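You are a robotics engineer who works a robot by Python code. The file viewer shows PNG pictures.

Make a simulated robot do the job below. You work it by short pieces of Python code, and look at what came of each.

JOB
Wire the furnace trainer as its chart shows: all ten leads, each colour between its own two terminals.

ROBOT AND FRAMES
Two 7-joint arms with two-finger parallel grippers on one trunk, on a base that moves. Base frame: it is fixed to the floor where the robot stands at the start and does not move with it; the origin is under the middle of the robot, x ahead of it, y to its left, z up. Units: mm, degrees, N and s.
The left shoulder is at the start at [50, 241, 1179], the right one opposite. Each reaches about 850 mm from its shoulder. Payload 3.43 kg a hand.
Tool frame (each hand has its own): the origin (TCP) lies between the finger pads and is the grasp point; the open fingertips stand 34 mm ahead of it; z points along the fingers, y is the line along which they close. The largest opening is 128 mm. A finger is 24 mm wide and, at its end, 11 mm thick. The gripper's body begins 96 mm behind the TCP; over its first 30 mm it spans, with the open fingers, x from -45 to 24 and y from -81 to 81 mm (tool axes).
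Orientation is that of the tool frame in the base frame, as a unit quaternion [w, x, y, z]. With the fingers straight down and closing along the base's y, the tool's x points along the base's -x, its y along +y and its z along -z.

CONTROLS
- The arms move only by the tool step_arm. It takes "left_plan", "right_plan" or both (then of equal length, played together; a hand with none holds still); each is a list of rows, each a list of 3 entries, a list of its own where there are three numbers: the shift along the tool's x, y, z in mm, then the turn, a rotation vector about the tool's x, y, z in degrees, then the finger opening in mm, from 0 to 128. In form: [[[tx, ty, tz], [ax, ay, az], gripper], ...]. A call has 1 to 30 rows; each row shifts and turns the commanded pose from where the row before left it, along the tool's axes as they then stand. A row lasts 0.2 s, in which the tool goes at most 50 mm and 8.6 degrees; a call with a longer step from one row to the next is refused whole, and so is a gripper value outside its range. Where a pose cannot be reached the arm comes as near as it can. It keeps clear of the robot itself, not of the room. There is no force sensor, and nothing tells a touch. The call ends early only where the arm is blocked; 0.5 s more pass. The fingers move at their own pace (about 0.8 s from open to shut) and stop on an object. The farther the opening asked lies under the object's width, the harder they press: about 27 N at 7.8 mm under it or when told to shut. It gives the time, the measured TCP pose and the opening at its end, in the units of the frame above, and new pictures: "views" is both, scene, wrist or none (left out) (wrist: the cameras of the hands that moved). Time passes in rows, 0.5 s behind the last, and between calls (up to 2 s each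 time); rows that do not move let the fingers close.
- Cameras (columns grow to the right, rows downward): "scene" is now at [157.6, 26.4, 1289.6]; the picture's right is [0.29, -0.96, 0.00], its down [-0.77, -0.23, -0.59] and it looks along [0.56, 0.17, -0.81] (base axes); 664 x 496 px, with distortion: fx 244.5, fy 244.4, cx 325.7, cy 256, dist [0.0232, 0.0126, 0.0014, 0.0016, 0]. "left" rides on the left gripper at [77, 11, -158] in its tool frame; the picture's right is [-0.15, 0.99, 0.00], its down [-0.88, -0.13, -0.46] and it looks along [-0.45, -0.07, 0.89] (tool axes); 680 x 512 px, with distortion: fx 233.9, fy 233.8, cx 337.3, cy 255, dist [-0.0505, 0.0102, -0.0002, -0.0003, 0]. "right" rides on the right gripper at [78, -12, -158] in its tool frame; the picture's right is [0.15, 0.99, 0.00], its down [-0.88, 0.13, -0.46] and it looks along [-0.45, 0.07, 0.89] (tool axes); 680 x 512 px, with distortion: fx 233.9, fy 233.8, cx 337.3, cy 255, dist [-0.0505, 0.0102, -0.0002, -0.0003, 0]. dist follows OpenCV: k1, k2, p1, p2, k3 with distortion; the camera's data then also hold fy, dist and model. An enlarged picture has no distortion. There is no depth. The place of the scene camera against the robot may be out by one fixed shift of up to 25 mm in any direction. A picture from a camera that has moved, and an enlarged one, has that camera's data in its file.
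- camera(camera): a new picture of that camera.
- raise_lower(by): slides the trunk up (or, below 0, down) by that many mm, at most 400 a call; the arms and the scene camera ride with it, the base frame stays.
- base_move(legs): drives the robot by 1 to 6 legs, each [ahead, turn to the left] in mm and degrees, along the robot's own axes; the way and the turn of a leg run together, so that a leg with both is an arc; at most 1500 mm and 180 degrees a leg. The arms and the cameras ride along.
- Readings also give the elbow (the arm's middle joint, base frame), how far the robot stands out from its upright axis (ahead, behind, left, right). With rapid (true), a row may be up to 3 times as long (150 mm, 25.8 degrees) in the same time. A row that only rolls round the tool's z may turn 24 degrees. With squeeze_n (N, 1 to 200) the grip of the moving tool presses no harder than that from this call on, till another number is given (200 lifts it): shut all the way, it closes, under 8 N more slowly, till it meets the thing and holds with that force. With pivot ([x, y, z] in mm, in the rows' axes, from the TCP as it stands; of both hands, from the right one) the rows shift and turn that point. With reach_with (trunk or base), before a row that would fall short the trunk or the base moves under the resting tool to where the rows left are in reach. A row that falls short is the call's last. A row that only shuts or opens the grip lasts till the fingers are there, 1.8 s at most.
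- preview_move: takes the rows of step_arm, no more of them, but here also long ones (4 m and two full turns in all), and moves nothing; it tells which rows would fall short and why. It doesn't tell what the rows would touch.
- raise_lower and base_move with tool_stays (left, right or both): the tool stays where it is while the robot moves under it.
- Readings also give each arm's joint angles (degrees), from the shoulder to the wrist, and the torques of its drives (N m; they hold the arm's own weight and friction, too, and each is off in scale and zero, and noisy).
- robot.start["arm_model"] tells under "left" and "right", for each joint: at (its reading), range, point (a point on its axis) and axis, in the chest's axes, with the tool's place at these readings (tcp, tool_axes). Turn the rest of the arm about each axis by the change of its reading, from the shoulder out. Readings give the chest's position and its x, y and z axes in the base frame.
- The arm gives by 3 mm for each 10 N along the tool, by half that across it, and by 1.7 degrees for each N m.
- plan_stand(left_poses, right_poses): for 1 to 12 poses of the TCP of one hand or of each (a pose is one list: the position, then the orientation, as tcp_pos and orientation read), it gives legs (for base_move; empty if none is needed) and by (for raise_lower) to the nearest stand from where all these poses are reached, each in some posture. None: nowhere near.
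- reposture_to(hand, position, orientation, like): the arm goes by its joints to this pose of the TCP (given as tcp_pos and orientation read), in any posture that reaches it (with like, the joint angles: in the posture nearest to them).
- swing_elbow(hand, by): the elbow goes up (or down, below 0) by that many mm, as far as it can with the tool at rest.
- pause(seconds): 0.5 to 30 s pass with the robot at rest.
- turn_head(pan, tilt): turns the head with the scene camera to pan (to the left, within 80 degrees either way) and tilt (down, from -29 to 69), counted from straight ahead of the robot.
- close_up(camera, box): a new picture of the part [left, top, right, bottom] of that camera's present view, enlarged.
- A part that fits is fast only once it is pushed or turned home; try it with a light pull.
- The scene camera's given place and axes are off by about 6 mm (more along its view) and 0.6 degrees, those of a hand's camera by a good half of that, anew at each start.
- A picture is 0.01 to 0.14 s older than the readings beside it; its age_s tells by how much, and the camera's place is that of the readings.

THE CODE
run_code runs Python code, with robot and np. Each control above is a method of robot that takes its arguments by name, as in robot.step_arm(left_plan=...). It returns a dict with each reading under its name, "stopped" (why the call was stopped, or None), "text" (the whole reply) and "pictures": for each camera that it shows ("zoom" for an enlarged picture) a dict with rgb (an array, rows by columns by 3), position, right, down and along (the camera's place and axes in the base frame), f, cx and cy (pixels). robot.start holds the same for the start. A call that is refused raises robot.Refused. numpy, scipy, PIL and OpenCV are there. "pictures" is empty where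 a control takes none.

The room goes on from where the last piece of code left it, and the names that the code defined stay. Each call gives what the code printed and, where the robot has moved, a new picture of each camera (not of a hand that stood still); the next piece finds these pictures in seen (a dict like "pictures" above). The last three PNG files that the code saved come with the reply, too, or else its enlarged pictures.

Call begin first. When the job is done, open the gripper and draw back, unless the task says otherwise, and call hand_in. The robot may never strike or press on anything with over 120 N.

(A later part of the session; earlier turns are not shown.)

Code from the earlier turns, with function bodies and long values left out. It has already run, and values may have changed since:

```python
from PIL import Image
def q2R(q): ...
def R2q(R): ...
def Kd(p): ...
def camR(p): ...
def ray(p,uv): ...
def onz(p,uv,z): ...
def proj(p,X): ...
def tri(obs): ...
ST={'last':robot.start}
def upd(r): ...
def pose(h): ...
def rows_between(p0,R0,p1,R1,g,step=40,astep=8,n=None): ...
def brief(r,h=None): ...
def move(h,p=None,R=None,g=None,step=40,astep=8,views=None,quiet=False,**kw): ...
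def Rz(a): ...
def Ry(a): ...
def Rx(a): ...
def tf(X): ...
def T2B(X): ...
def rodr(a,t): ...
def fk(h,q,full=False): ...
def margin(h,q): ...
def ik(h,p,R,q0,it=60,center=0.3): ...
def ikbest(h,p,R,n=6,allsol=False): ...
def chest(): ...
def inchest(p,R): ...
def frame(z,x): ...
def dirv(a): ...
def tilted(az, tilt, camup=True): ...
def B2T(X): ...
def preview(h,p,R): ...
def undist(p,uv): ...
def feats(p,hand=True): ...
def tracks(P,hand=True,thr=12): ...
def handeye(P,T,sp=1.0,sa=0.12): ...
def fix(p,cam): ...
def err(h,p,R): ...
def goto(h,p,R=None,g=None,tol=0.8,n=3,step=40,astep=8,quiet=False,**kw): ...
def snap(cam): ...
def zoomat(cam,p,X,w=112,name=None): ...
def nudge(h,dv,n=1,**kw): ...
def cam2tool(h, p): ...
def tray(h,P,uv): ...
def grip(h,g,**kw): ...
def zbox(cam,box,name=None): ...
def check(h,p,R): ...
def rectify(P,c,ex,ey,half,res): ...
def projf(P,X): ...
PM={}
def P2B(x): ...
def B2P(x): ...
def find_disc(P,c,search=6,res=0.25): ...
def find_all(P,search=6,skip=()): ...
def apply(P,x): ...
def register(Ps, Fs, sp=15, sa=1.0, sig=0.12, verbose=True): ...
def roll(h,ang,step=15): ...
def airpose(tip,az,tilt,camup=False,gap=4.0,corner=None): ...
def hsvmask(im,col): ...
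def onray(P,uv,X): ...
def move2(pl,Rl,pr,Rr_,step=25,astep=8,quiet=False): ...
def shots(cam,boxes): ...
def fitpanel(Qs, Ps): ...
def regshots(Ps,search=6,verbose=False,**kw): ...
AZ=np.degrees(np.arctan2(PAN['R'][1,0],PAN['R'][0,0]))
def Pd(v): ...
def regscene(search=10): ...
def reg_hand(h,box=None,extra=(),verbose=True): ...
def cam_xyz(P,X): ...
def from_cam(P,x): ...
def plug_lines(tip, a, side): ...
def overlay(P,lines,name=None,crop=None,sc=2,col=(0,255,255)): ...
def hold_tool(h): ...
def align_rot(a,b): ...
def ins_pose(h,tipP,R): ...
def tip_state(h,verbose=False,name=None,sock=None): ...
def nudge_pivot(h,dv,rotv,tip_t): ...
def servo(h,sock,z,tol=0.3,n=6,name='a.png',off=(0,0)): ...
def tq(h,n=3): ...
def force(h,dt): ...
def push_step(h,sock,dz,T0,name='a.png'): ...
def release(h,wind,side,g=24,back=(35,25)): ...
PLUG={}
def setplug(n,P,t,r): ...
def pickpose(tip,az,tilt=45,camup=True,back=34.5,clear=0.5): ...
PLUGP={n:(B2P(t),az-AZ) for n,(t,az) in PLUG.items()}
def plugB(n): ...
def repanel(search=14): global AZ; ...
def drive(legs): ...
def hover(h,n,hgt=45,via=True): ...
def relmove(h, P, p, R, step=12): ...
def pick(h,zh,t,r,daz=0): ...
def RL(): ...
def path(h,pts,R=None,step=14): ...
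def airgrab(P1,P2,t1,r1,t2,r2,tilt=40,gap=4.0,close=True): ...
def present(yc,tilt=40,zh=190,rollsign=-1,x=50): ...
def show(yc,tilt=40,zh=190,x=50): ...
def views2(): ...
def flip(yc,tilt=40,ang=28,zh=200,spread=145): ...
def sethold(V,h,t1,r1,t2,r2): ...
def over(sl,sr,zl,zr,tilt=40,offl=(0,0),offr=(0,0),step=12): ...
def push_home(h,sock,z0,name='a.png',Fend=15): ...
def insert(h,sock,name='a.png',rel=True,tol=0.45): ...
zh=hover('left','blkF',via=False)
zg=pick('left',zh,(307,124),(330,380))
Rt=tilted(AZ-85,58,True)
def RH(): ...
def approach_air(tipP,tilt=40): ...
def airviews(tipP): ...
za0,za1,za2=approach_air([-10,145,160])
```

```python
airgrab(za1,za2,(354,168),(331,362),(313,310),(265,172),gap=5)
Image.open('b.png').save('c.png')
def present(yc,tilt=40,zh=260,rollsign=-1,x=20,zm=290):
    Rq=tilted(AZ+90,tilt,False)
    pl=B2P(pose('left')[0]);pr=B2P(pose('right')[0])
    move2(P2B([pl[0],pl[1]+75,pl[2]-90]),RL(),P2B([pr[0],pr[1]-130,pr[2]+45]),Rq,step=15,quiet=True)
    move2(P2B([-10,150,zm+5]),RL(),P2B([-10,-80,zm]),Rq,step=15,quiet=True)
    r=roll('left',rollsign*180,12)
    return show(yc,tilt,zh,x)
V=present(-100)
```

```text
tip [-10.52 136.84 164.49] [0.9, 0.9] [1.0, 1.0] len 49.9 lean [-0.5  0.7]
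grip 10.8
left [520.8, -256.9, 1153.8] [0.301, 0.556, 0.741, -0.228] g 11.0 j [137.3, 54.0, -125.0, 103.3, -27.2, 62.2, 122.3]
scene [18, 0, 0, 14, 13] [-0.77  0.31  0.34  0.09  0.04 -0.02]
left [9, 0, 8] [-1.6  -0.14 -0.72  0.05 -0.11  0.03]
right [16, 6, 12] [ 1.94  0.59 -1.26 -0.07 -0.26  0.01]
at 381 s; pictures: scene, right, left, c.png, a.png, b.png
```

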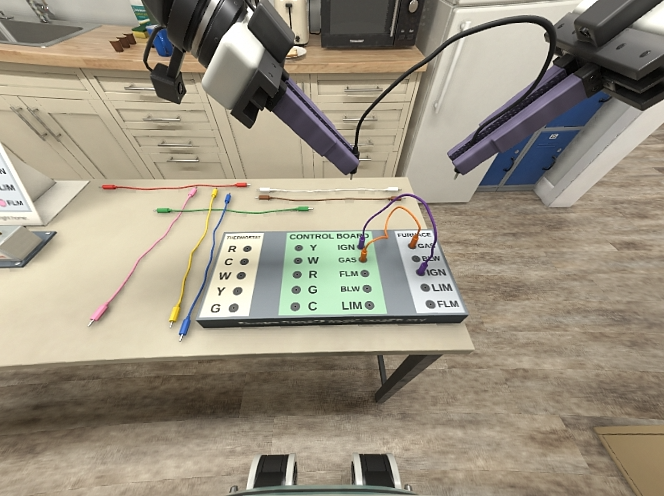

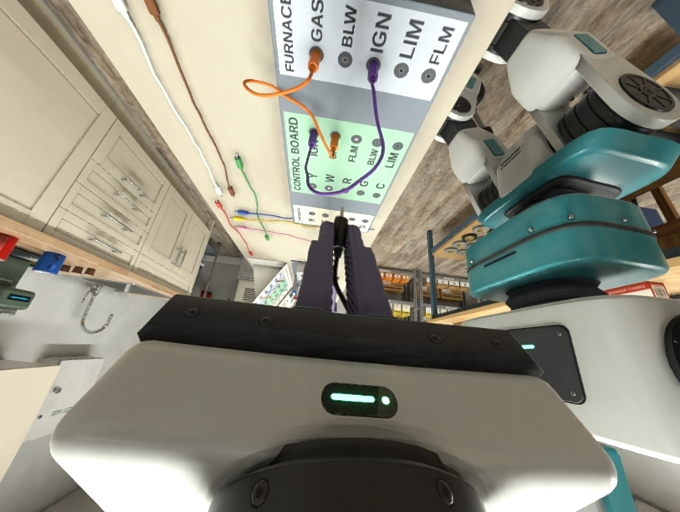

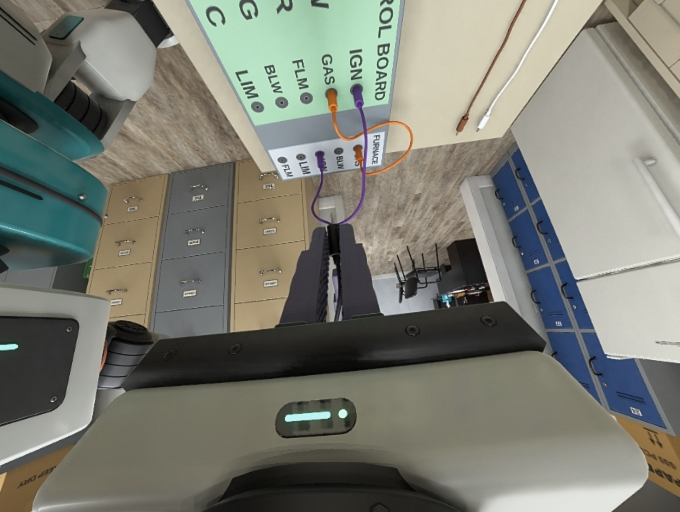

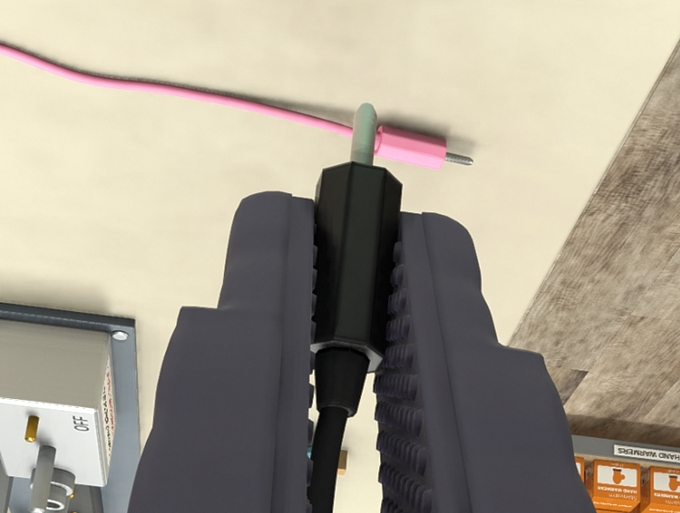

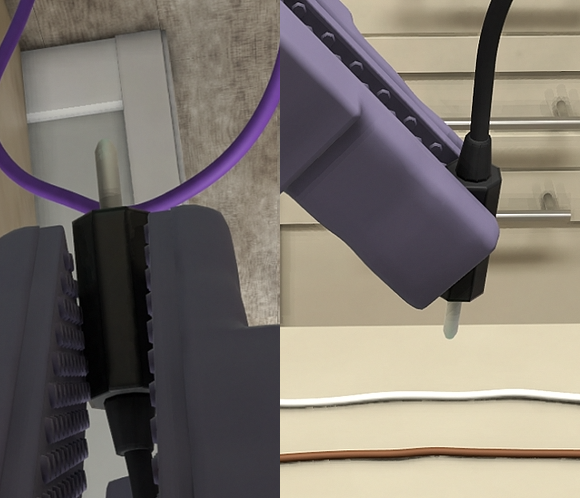

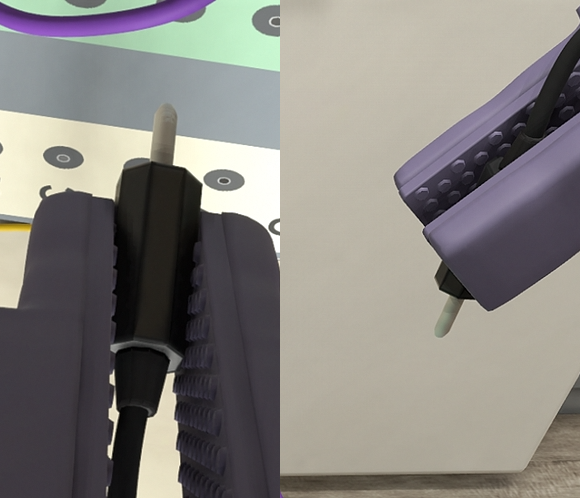

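```python
sethold(V,'left',(106,140),(138,452),(450,338),(478,143));sethold(V,'right',(167,102),(136,410),(439,338),(533,131))
flip(-100,zh=270,spread=140)
over('CR.BLW','F.BLW',200,200,offr=(0,-35));over('CR.BLW','F.BLW',70,90,offl=(0,10),offr=(0,-45))
zbox('right',[245,110,435,253],'a.png');zbox('scene',[300,160,520,325],'b.png');
```

```text
left [0.2, 0.2] [0.8, 0.8] len 50.0 lean [0.7 2.3] tool [14.24  0.34 55.25] [0.74 0.01 0.68]
right [0.0, 0.0] [0.5, 0.5] len 50.0 lean [ 0.1 -0.5] tool [22.36  0.91 46.18] [0.66 0.   0.75]
at 390 s; pictures: scene, right, left, c.png, a.png, b.png
```

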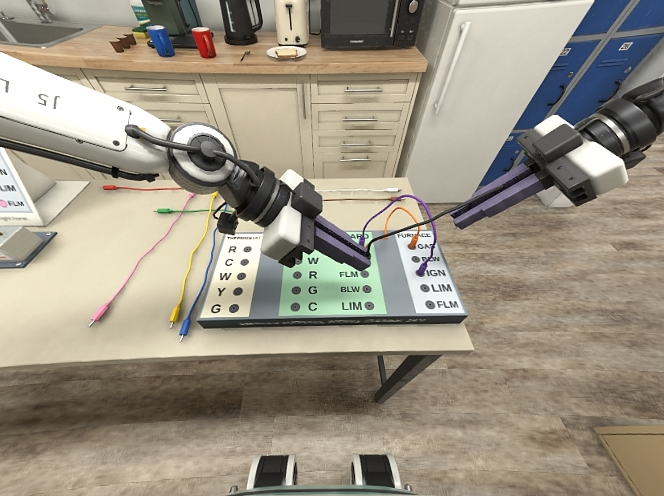

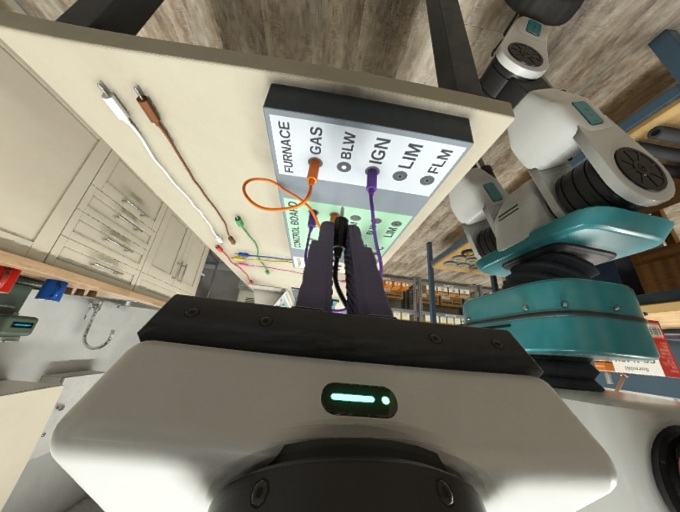

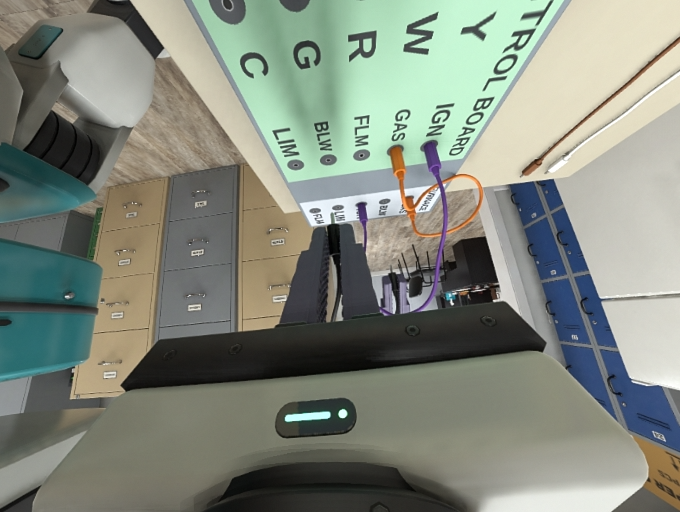

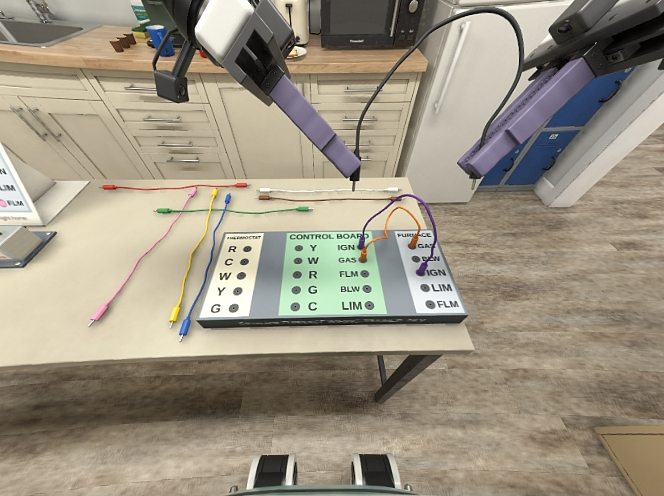

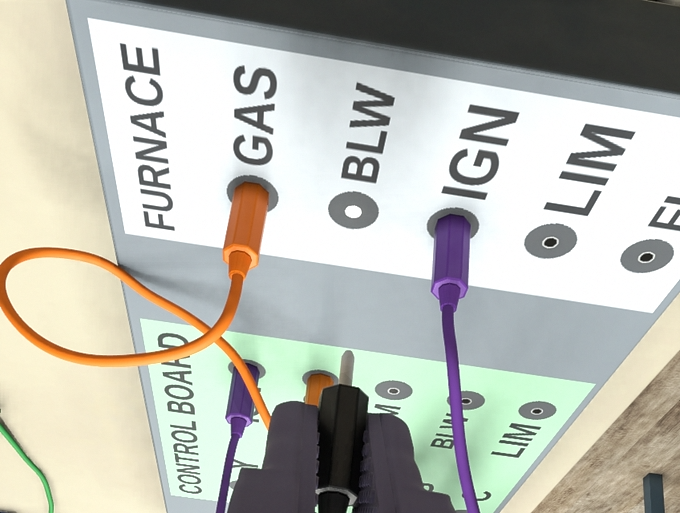

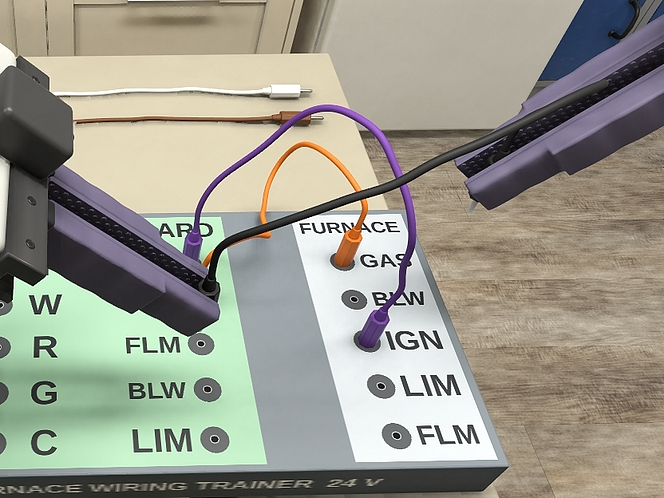

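```python
insert('left','CR.BLW','a.png');nudge('left',Pd([0,70,70]),5)
p,R=ins_pose('right',PM['F.BLW']+[0,-25,40],pose('right')[1]);move('right',p,R,step=10,quiet=True)
insert('right','F.BLW','b.png');zbox('scene',[300,160,520,325],'c.png');
```

```text
left tip-sock [-1.28  4.44 13.99] lean [ 0. -0.] loc [ 0.13 -0.15]
  left tip-sock [ 0.29 -0.74  4.44] lean [ 0. -0.] loc None
  left tip-sock [ 0.3  -0.75  5.5 ] lean [ 0. -0.] loc None
  left tip-sock [0.33 0.35 4.4 ] lean [ 0. -0.] loc None
  left tip-sock [-0.74 -0.72  4.42] lean [ 0. -0.] loc None
  left tip-sock [0.41 0.43 4.43] lean [ 0. -0.] loc None
  left tip-sock [ 0.33 -0.79  4.32] lean [ 0. -0.] loc None
left CR.BLW (-0.6 -0.5 -0.2|-0 -0 -0) (0.5 -0.7 -3.3|3 -3 -0) (0.5 -0.8 -4.8|2 -2 4) (0.5 -0.8 -7.6|2 -2 3) (0.5 -0.8 -8.9|1 -2 6) (0.5 -0.8 -12.0|0 -2 8) (0.5 -0.8 -14.0|1 -2 9) (0.5 -0.8 -14.0|0 -2 12) (0.6 -0.9 -14.0|-1 -1 16) g 11.0
  right tip-sock [-0.22 -1.29 14.53] lean [-0.1  0.3] loc None
  right tip-sock [0.44 0.18 4.24] lean [ 0.3 -0.1] loc None
  right tip-sock [-0.65  0.4   4.11] lean [ 0.3 -0.1] loc None
  right tip-sock [ 0.34 -0.94  5.07] lean [ 0.3 -0.1] loc None
  right tip-sock [-0.4   0.04  4.81] lean [ 0.3 -0.1] loc None
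right F.BLW (-0.4 0.2 -0.5|0 0 0) (-0.1 0.9 -2.3|2 3 1) (-0.0 1.0 -5.2|1 2 2) (-0.1 1.2 -7.0|3 3 3) (-0.1 1.2 -8.3|-0 2 7) (0.0 1.0 -9.2|-1 1 10) (-0.1 1.3 -13.4|-1 1 10) (0.0 1.1 -13.3|-3 -1 14) (0.1 1.1 -13.2|-2 -0 16) g 10.7
at 445 s; pictures: scene, right, left, a.png, b.png, c.png
```

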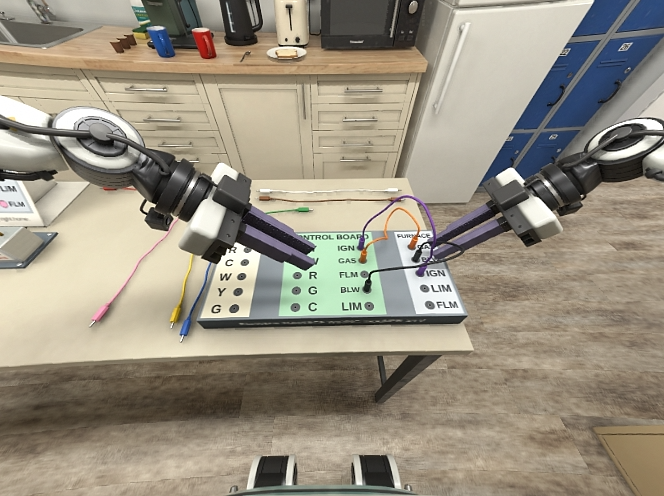

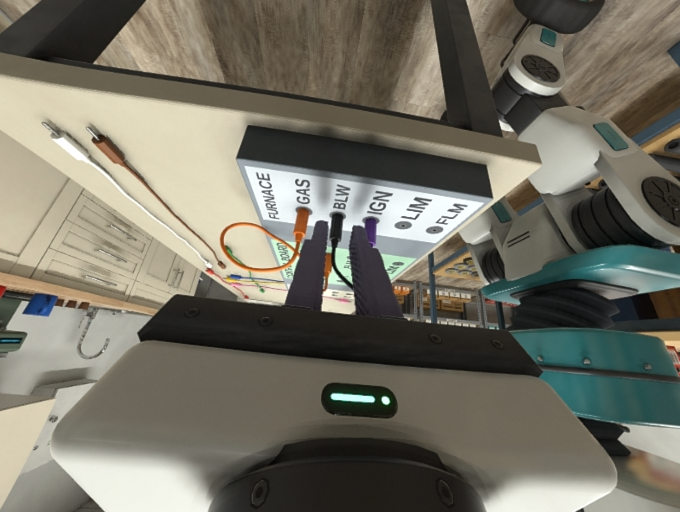

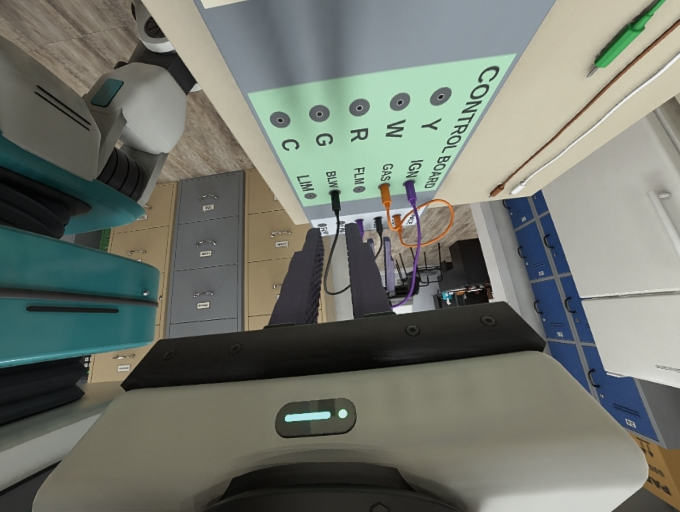

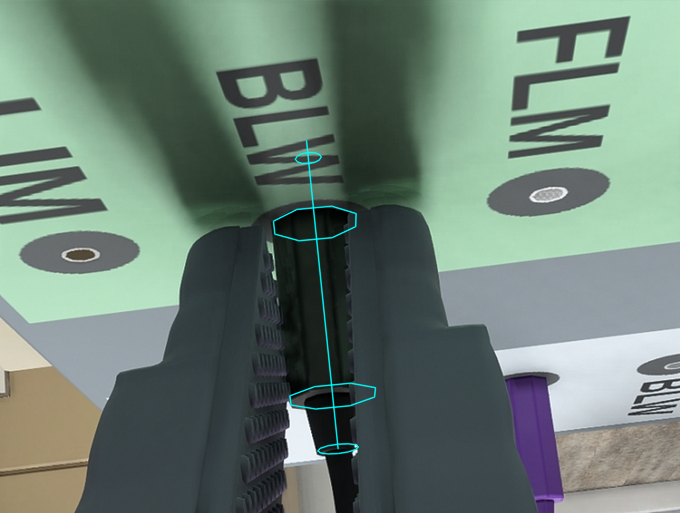

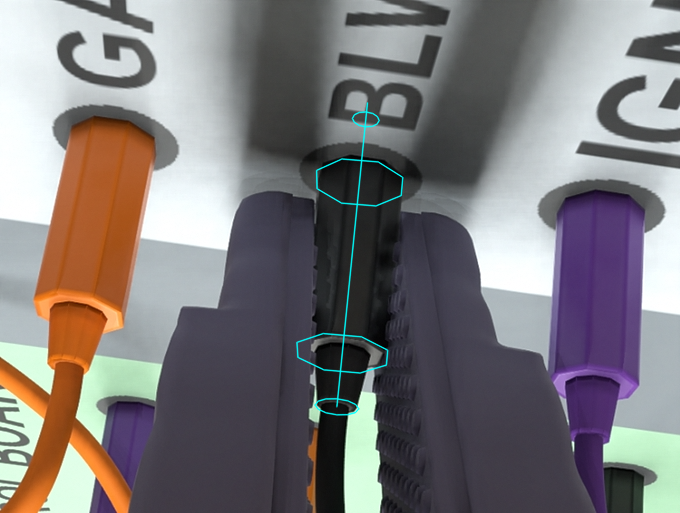

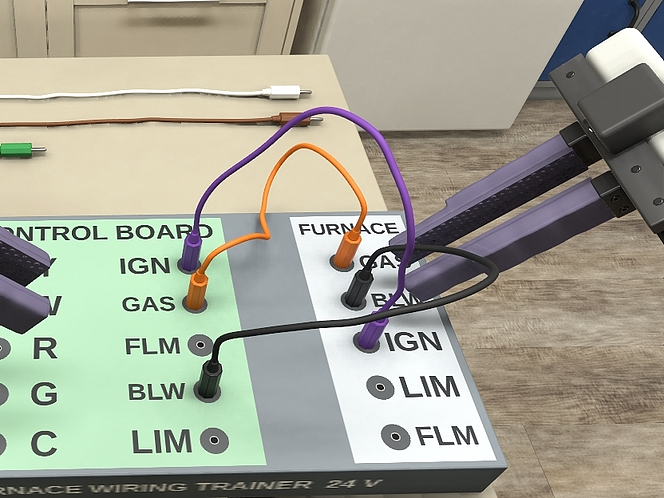

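```python
nudge('right',Pd([0,-60,15]),6);nudge('right',Pd([0,-40,100]),5)
zbox('scene',[300,160,520,325],'c.png')
move('left',P2B([0,220,230]),tilted(AZ-90,45,False),quiet=True)
r=roll('left',180)
s=regscene(4);zA=zbox('scene',[130,165,270,270],'b.png')
```

```text
left [510.9, -186.2, 1089.2] [0.231, 0.739, -0.555, 0.304] g 20.7 j [105.5, 67.6, -95.0, 101.3, -44.7, 72.7, -58.5]
scene reg 18 [ 0.53  0.41  0.21  0.04 -0.05  0.01]
at 452 s; pictures: scene, right, left, c.png, b.png
```

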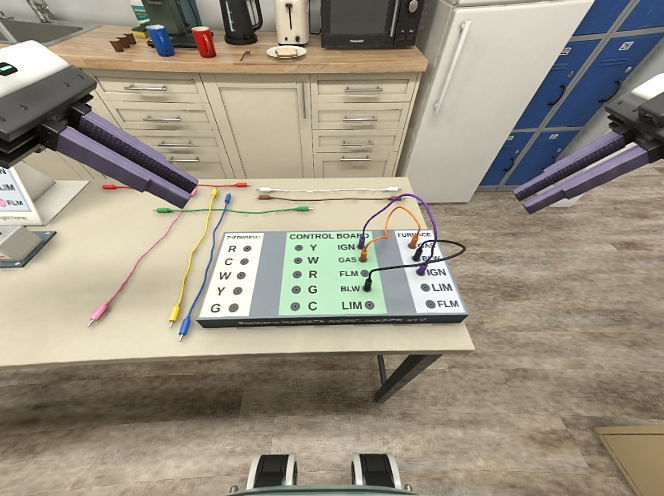

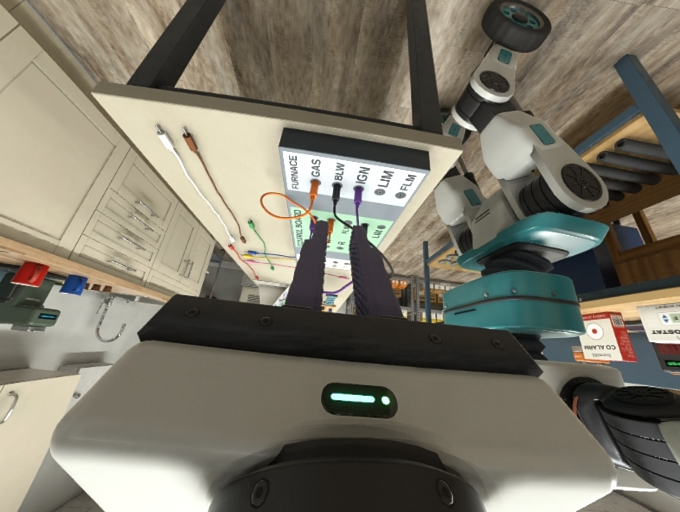

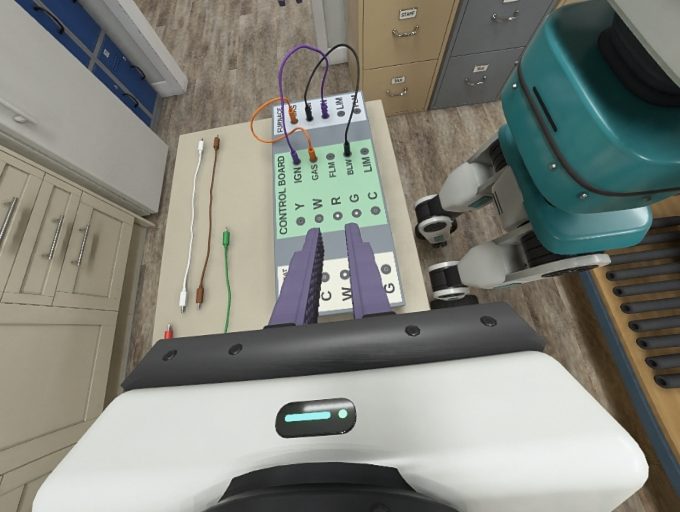

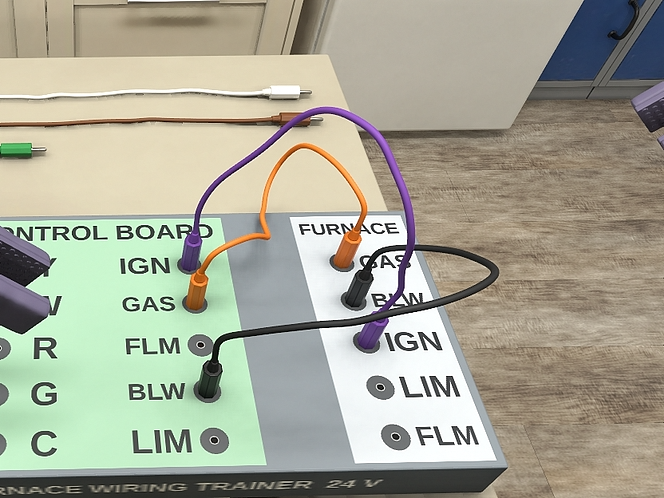

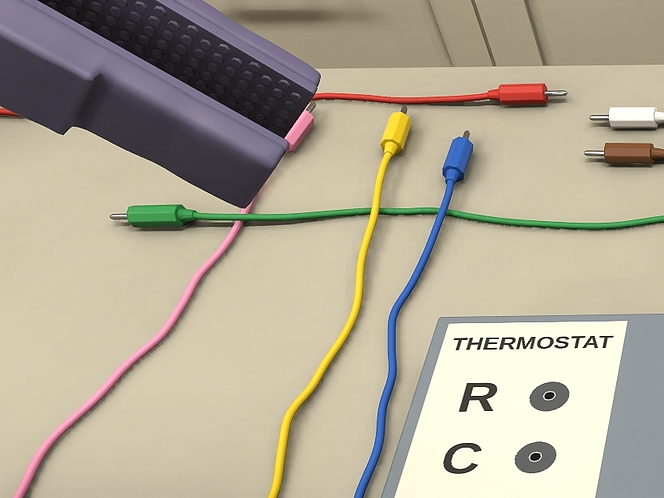

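```python
setplug('yelF',zA,(404,106),(388,154));setplug('bluF',zA,(467,130),(450,183));setplug('redR',zA,(567,94),(487,96))
for n in('yelF','bluF','redR'): PLUGP[n]=(B2P(PLUG[n][0]),PLUG[n][1]-AZ)
t,az=plugB('pnkF');p,R=pickpose(t,az)
pv=P2B([170,380,190]);check('left',pv,R);move('left',pv,R,g=30,step=25)
check('left',p,R);move('left',p+[0,0,100],R,step=20)
zh=hover('left','pnkF',via=False)
```

```text
yelF [341. 332. -34.] az 3 len 47.6
bluF [316. 286. -34.] az 1 len 50.2
redR [352. 230. -34.] az -89 len 50.9
left every row is in reach
left [632.9, 15.8, 1051.4] [-0.032, 0.92, 0.072, 0.384] g 29.9 j [111.8, 68.1, -109.7, 100.5, -105.1, 49.1, 33.2]
left every row is in reach
left [735.2, 59.6, 955.1] [-0.03, 0.921, 0.071, 0.381] g 29.9 j [93.6, 48.8, -107.5, 66.1, -93.7, 33.6, 16.7]
left err [-1.   -0.84  2.42] [-0.07  0.05  0.04] g 29.9 j [87.4, 46.0, -109.1, 60.9, -92.2, 26.6, 14.9]
at 458 s; pictures: scene, left, a.png
```

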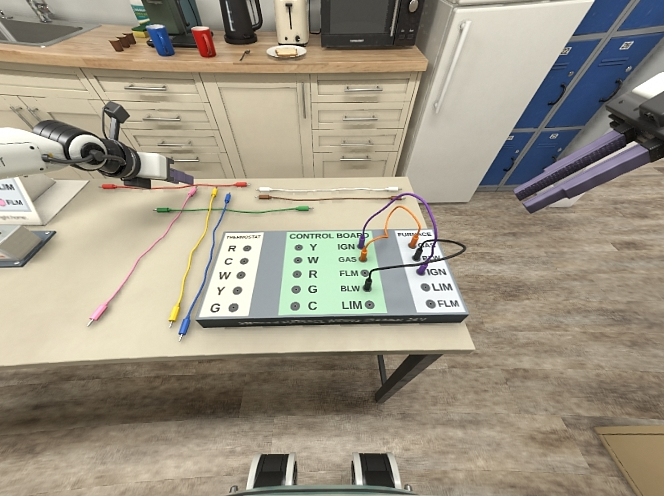

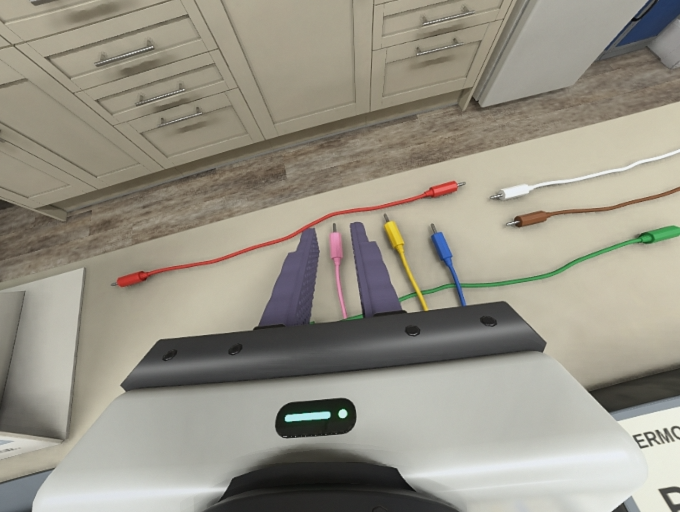

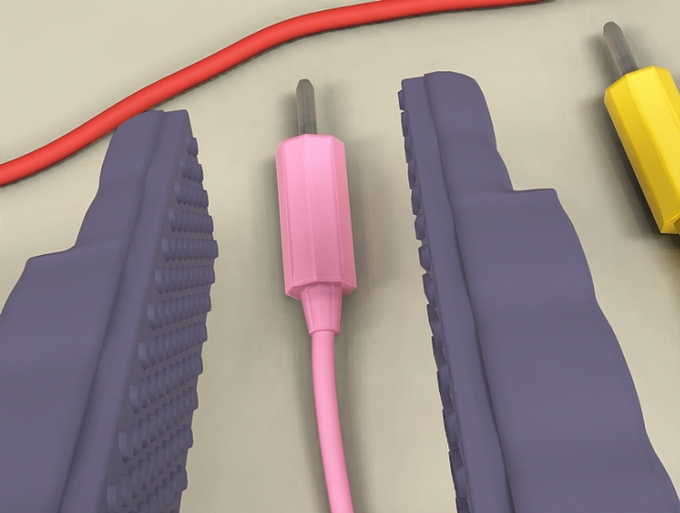

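```python
zg=pick('left',zh,(304,79),(323,331))
pp_=B2P(pose('left')[0]);print(pp_)
path('left',[[pp_[0]-5,pp_[1]+70,pp_[2]-5],[pp_[0]-25,pp_[1]+150,pp_[2]+10]],step=8)
snap('scene');zbox('scene',[60,160,280,325],'c.png');
```

```text
len 49.4 tip [345.98 391.53 -33.75] az -9.4
corr [ 0.94 -0.52 -1.87]
touch 5 [-0.05 -0.42  3.38] [2.47 0.31 0.46]
grip 11.6
[299.55 400.32  30.17]
left [272.63 550.65  38.67] [75.6, 46.7, -83.8, 29.4, -62.5, 41.0, -41.2]
at 477 s; pictures: scene, left, a.png, b.png, c.png
```

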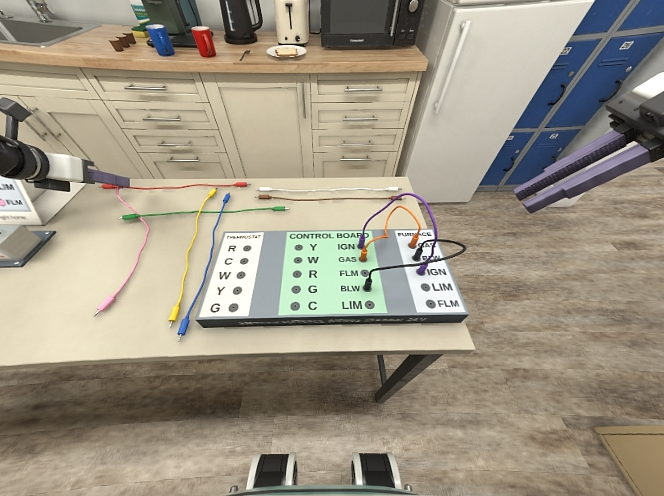

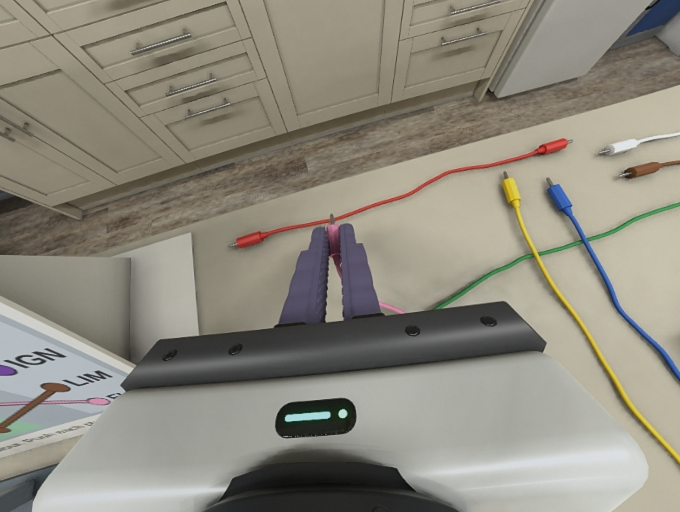

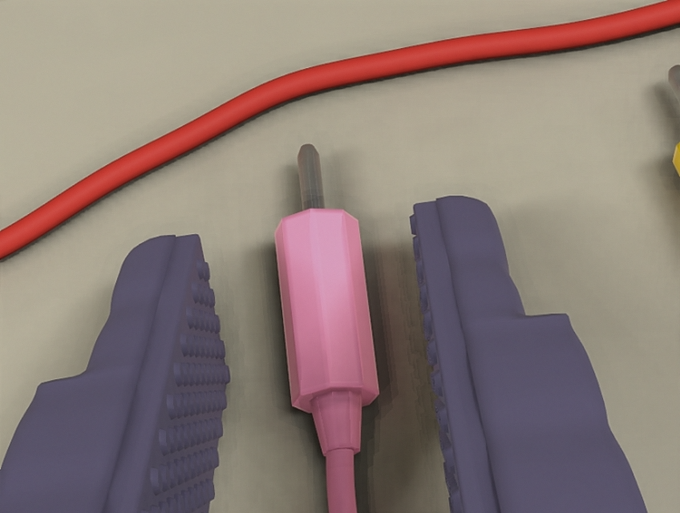

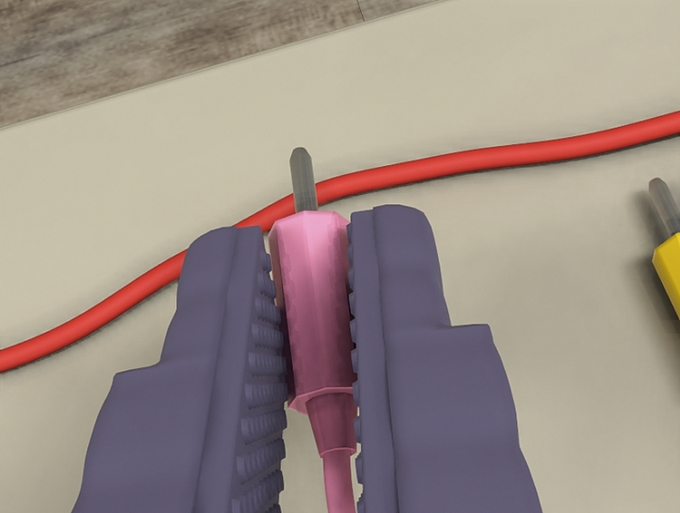

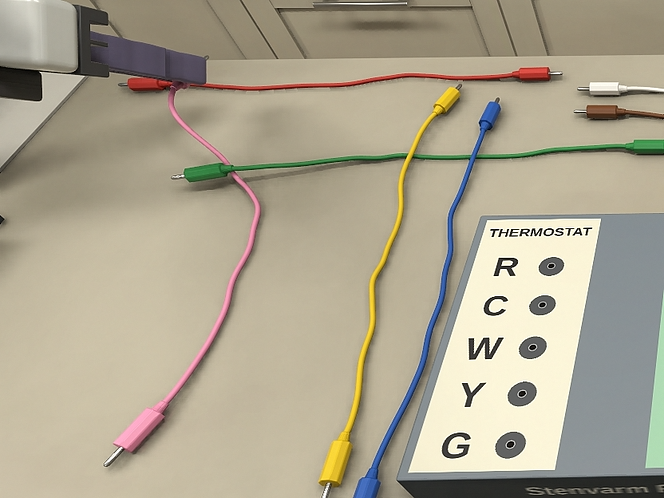

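```python
path('left',[[262,545,130]],tilted(AZ-10,48,True),step=8);zbox('scene',[60,130,280,295],'a.png')
path('left',[[245,520,230]],tilted(AZ-15,52,True),step=8);zbox('scene',[60,130,280,295],'b.png')
```

```text
left [266.11 545.47 131.57] [88.2, 56.5, -92.4, 46.5, -66.5, 42.5, -29.2]
left [242.56 519.86 229.57] [97.8, 63.9, -90.5, 60.3, -71.6, 48.0, -23.9]
at 483 s; pictures: scene, left, a.png, b.png
```

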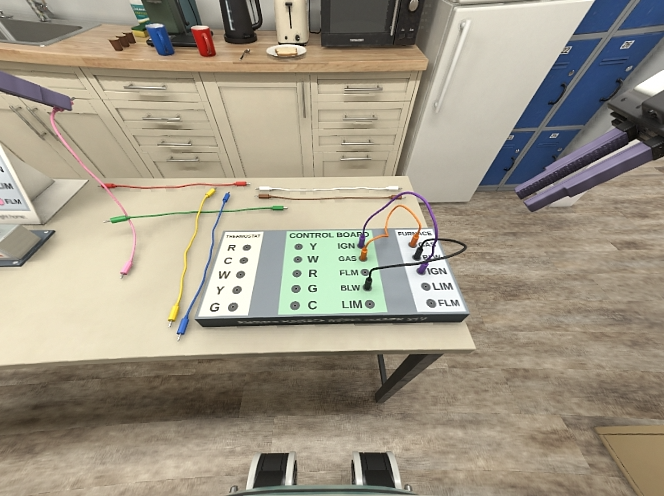

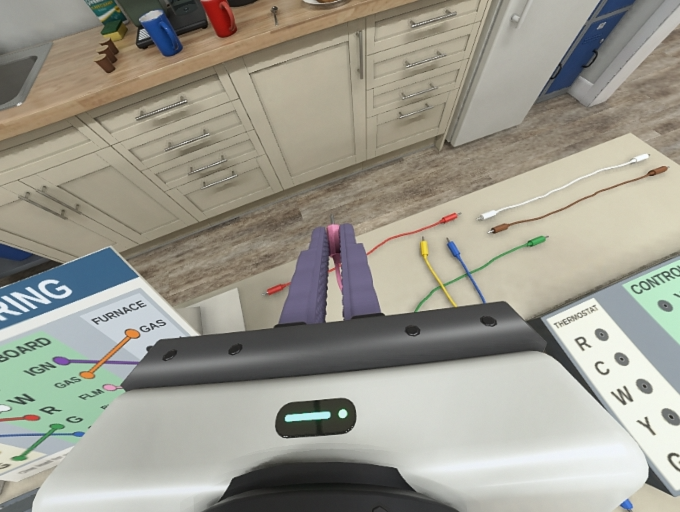

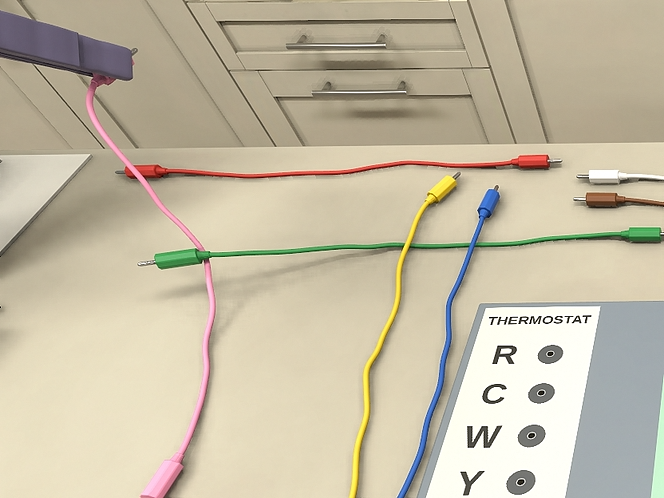

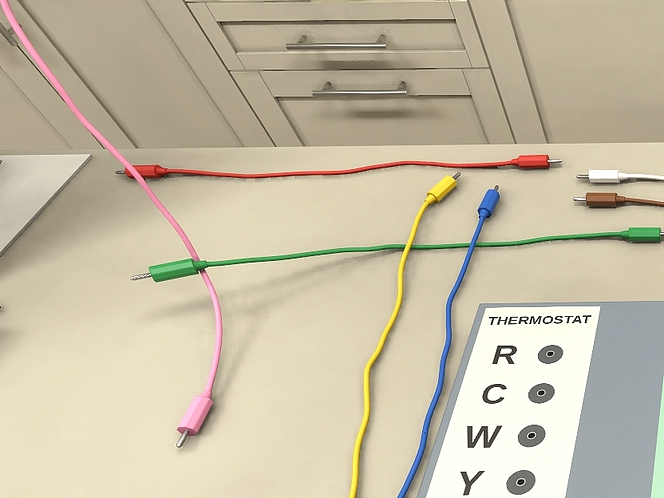

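```python
path('left',[[235,500,320]],tilted(AZ-20,55,True),step=8);zbox('scene',[60,130,280,295],'a.png')
path('left',[[235,470,420]],tilted(AZ-25,58,True),step=8);robot.pause(seconds=1);zbox('scene',[60,130,280,295],'b.png')
```

```text
left [234.8  498.69 318.77] [105.3, 61.7, -85.6, 57.1, -70.4, 58.9, -27.1]
left [234.87 469.07 421.27] [114.4, 53.4, -83.0, 46.0, -68.8, 68.5, -30.9]
at 491 s; pictures: scene, left, a.png, b.png
```

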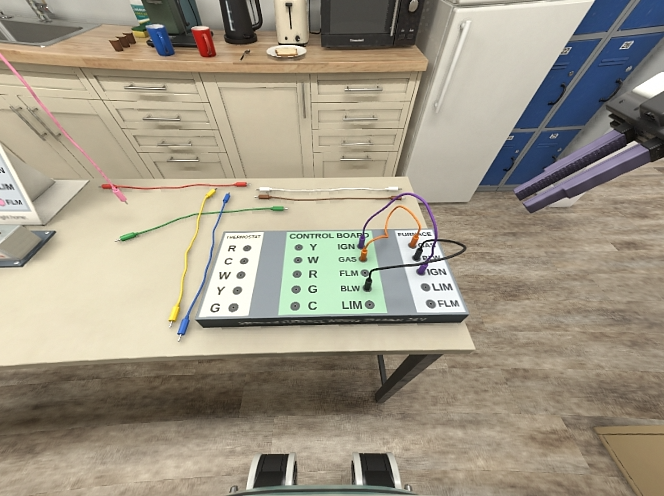

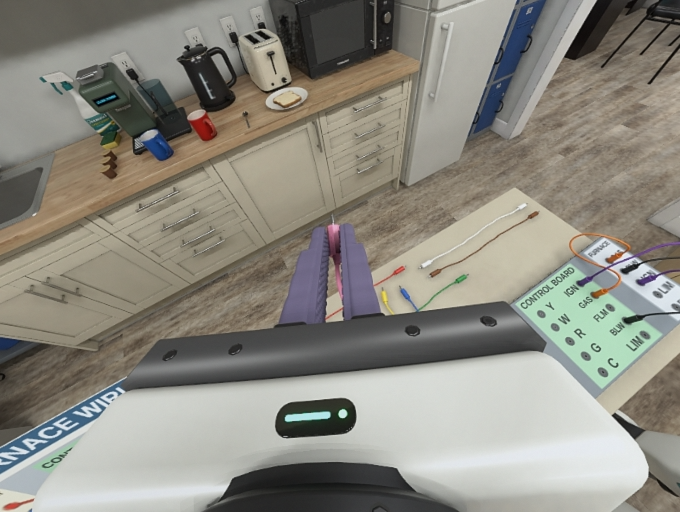

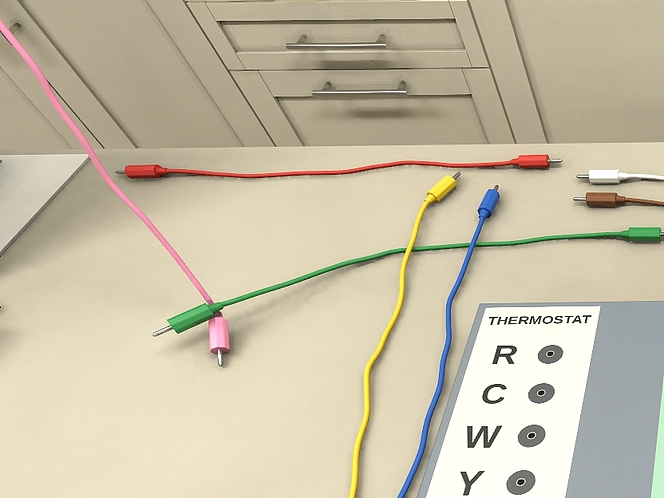

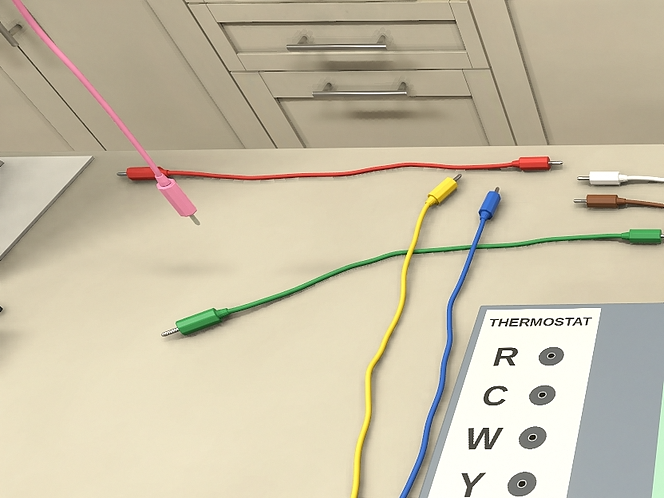

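```python
path('left',[[100,270,490]],tilted(AZ-60,58,True))
path('left',[[-10,90,565]],RH())
za0,za1,za2=approach_air([-10,140,163])
```

```text
left [100.14 271.69 491.17] [119.3, 54.4, -75.7, 69.3, -52.0, 82.4, -29.3]
left [ -9.73  89.43 562.97] [125.2, 32.0, -69.9, 63.0, -38.9, 91.5, -29.9]
right [546.1, -346.0, 1084.6] [-0.202, 0.753, -0.562, -0.275] g 43.9 j [118.6, 29.2, -109.1, 101.4, -44.2, 46.5, 145.0]
reg 18 [ 0.69  2.84 -0.28  0.35 -0.08 -0.01] 10 [ 0.15  0.07 -2.07 -0.15  0.05  0.04]
at 509 s; pictures: scene, right, left, a.png, b.png
```

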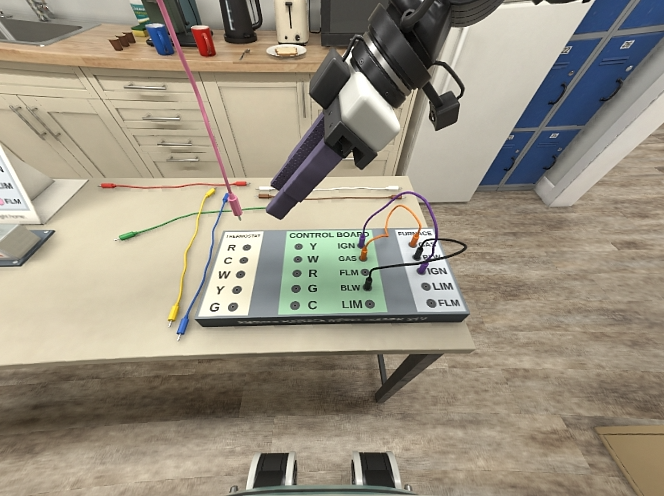

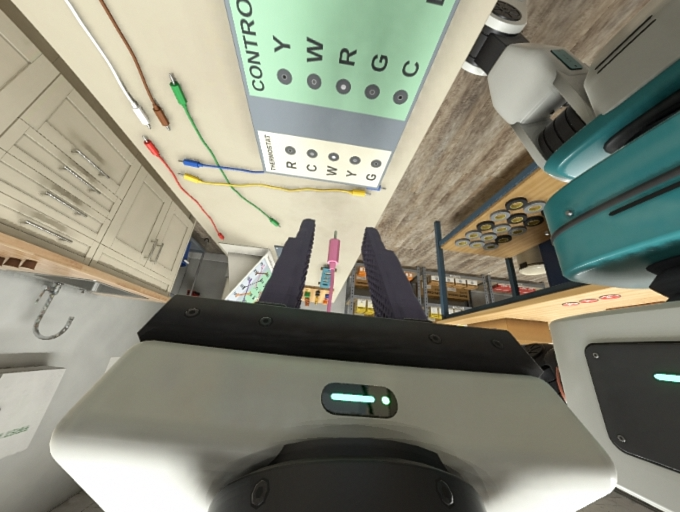

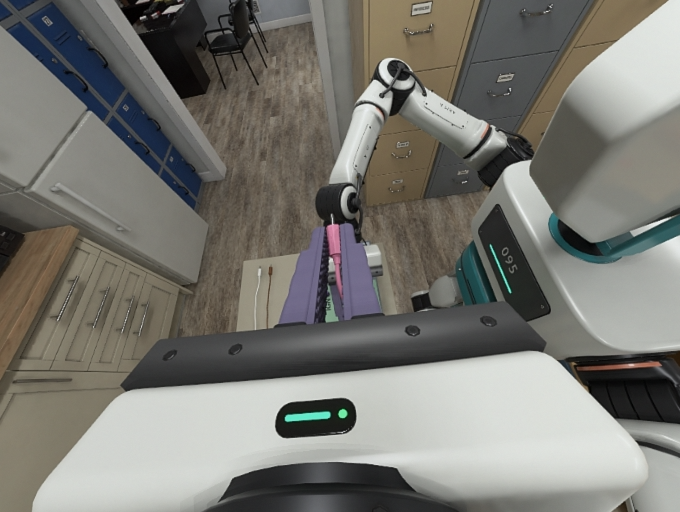

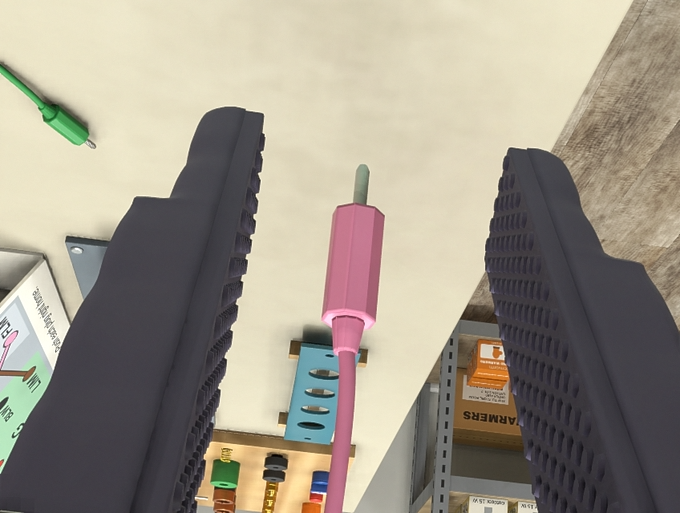

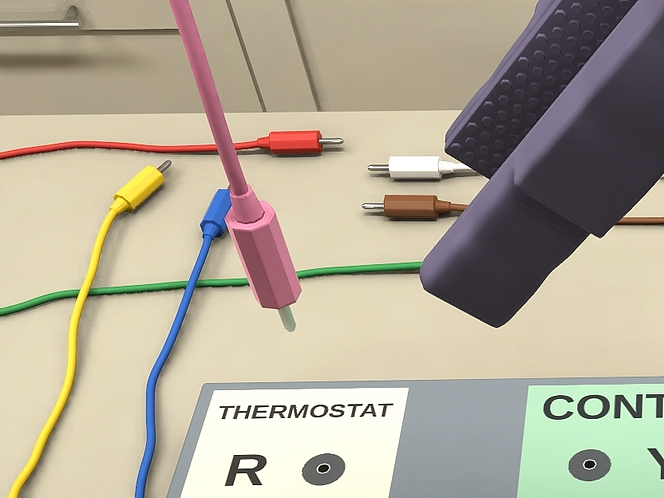

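```python
airgrab(za1,za2,(363,164),(346,348),(292,331),(240,193),gap=5)
Image.open('b.png').save('c.png')
V=present(-100,zh=245)
```

```text
tip [-13.14 138.32 162.92] [0.9, 0.9] [0.6, 0.6] len 48.7 lean [0.3 0.3]
grip 11.0
left [521.7, -256.6, 1156.2] [0.306, 0.551, 0.741, -0.23] g 11.5 j [125.5, 57.6, -108.5, 103.4, -36.1, 66.1, 130.3]
scene [18, 0, 0, 13, 14] [-1.25 -0.06  0.13  0.05  0.08 -0.03]
left [8, 0, 10] [-0.12 -0.4   0.49 -0.06 -0.08  0.06]
right [14, 8, 11] [ 1.81  0.38 -1.7   0.04 -0.15  0.03]
at 526 s; pictures: scene, right, left, c.png, a.png, b.png
```

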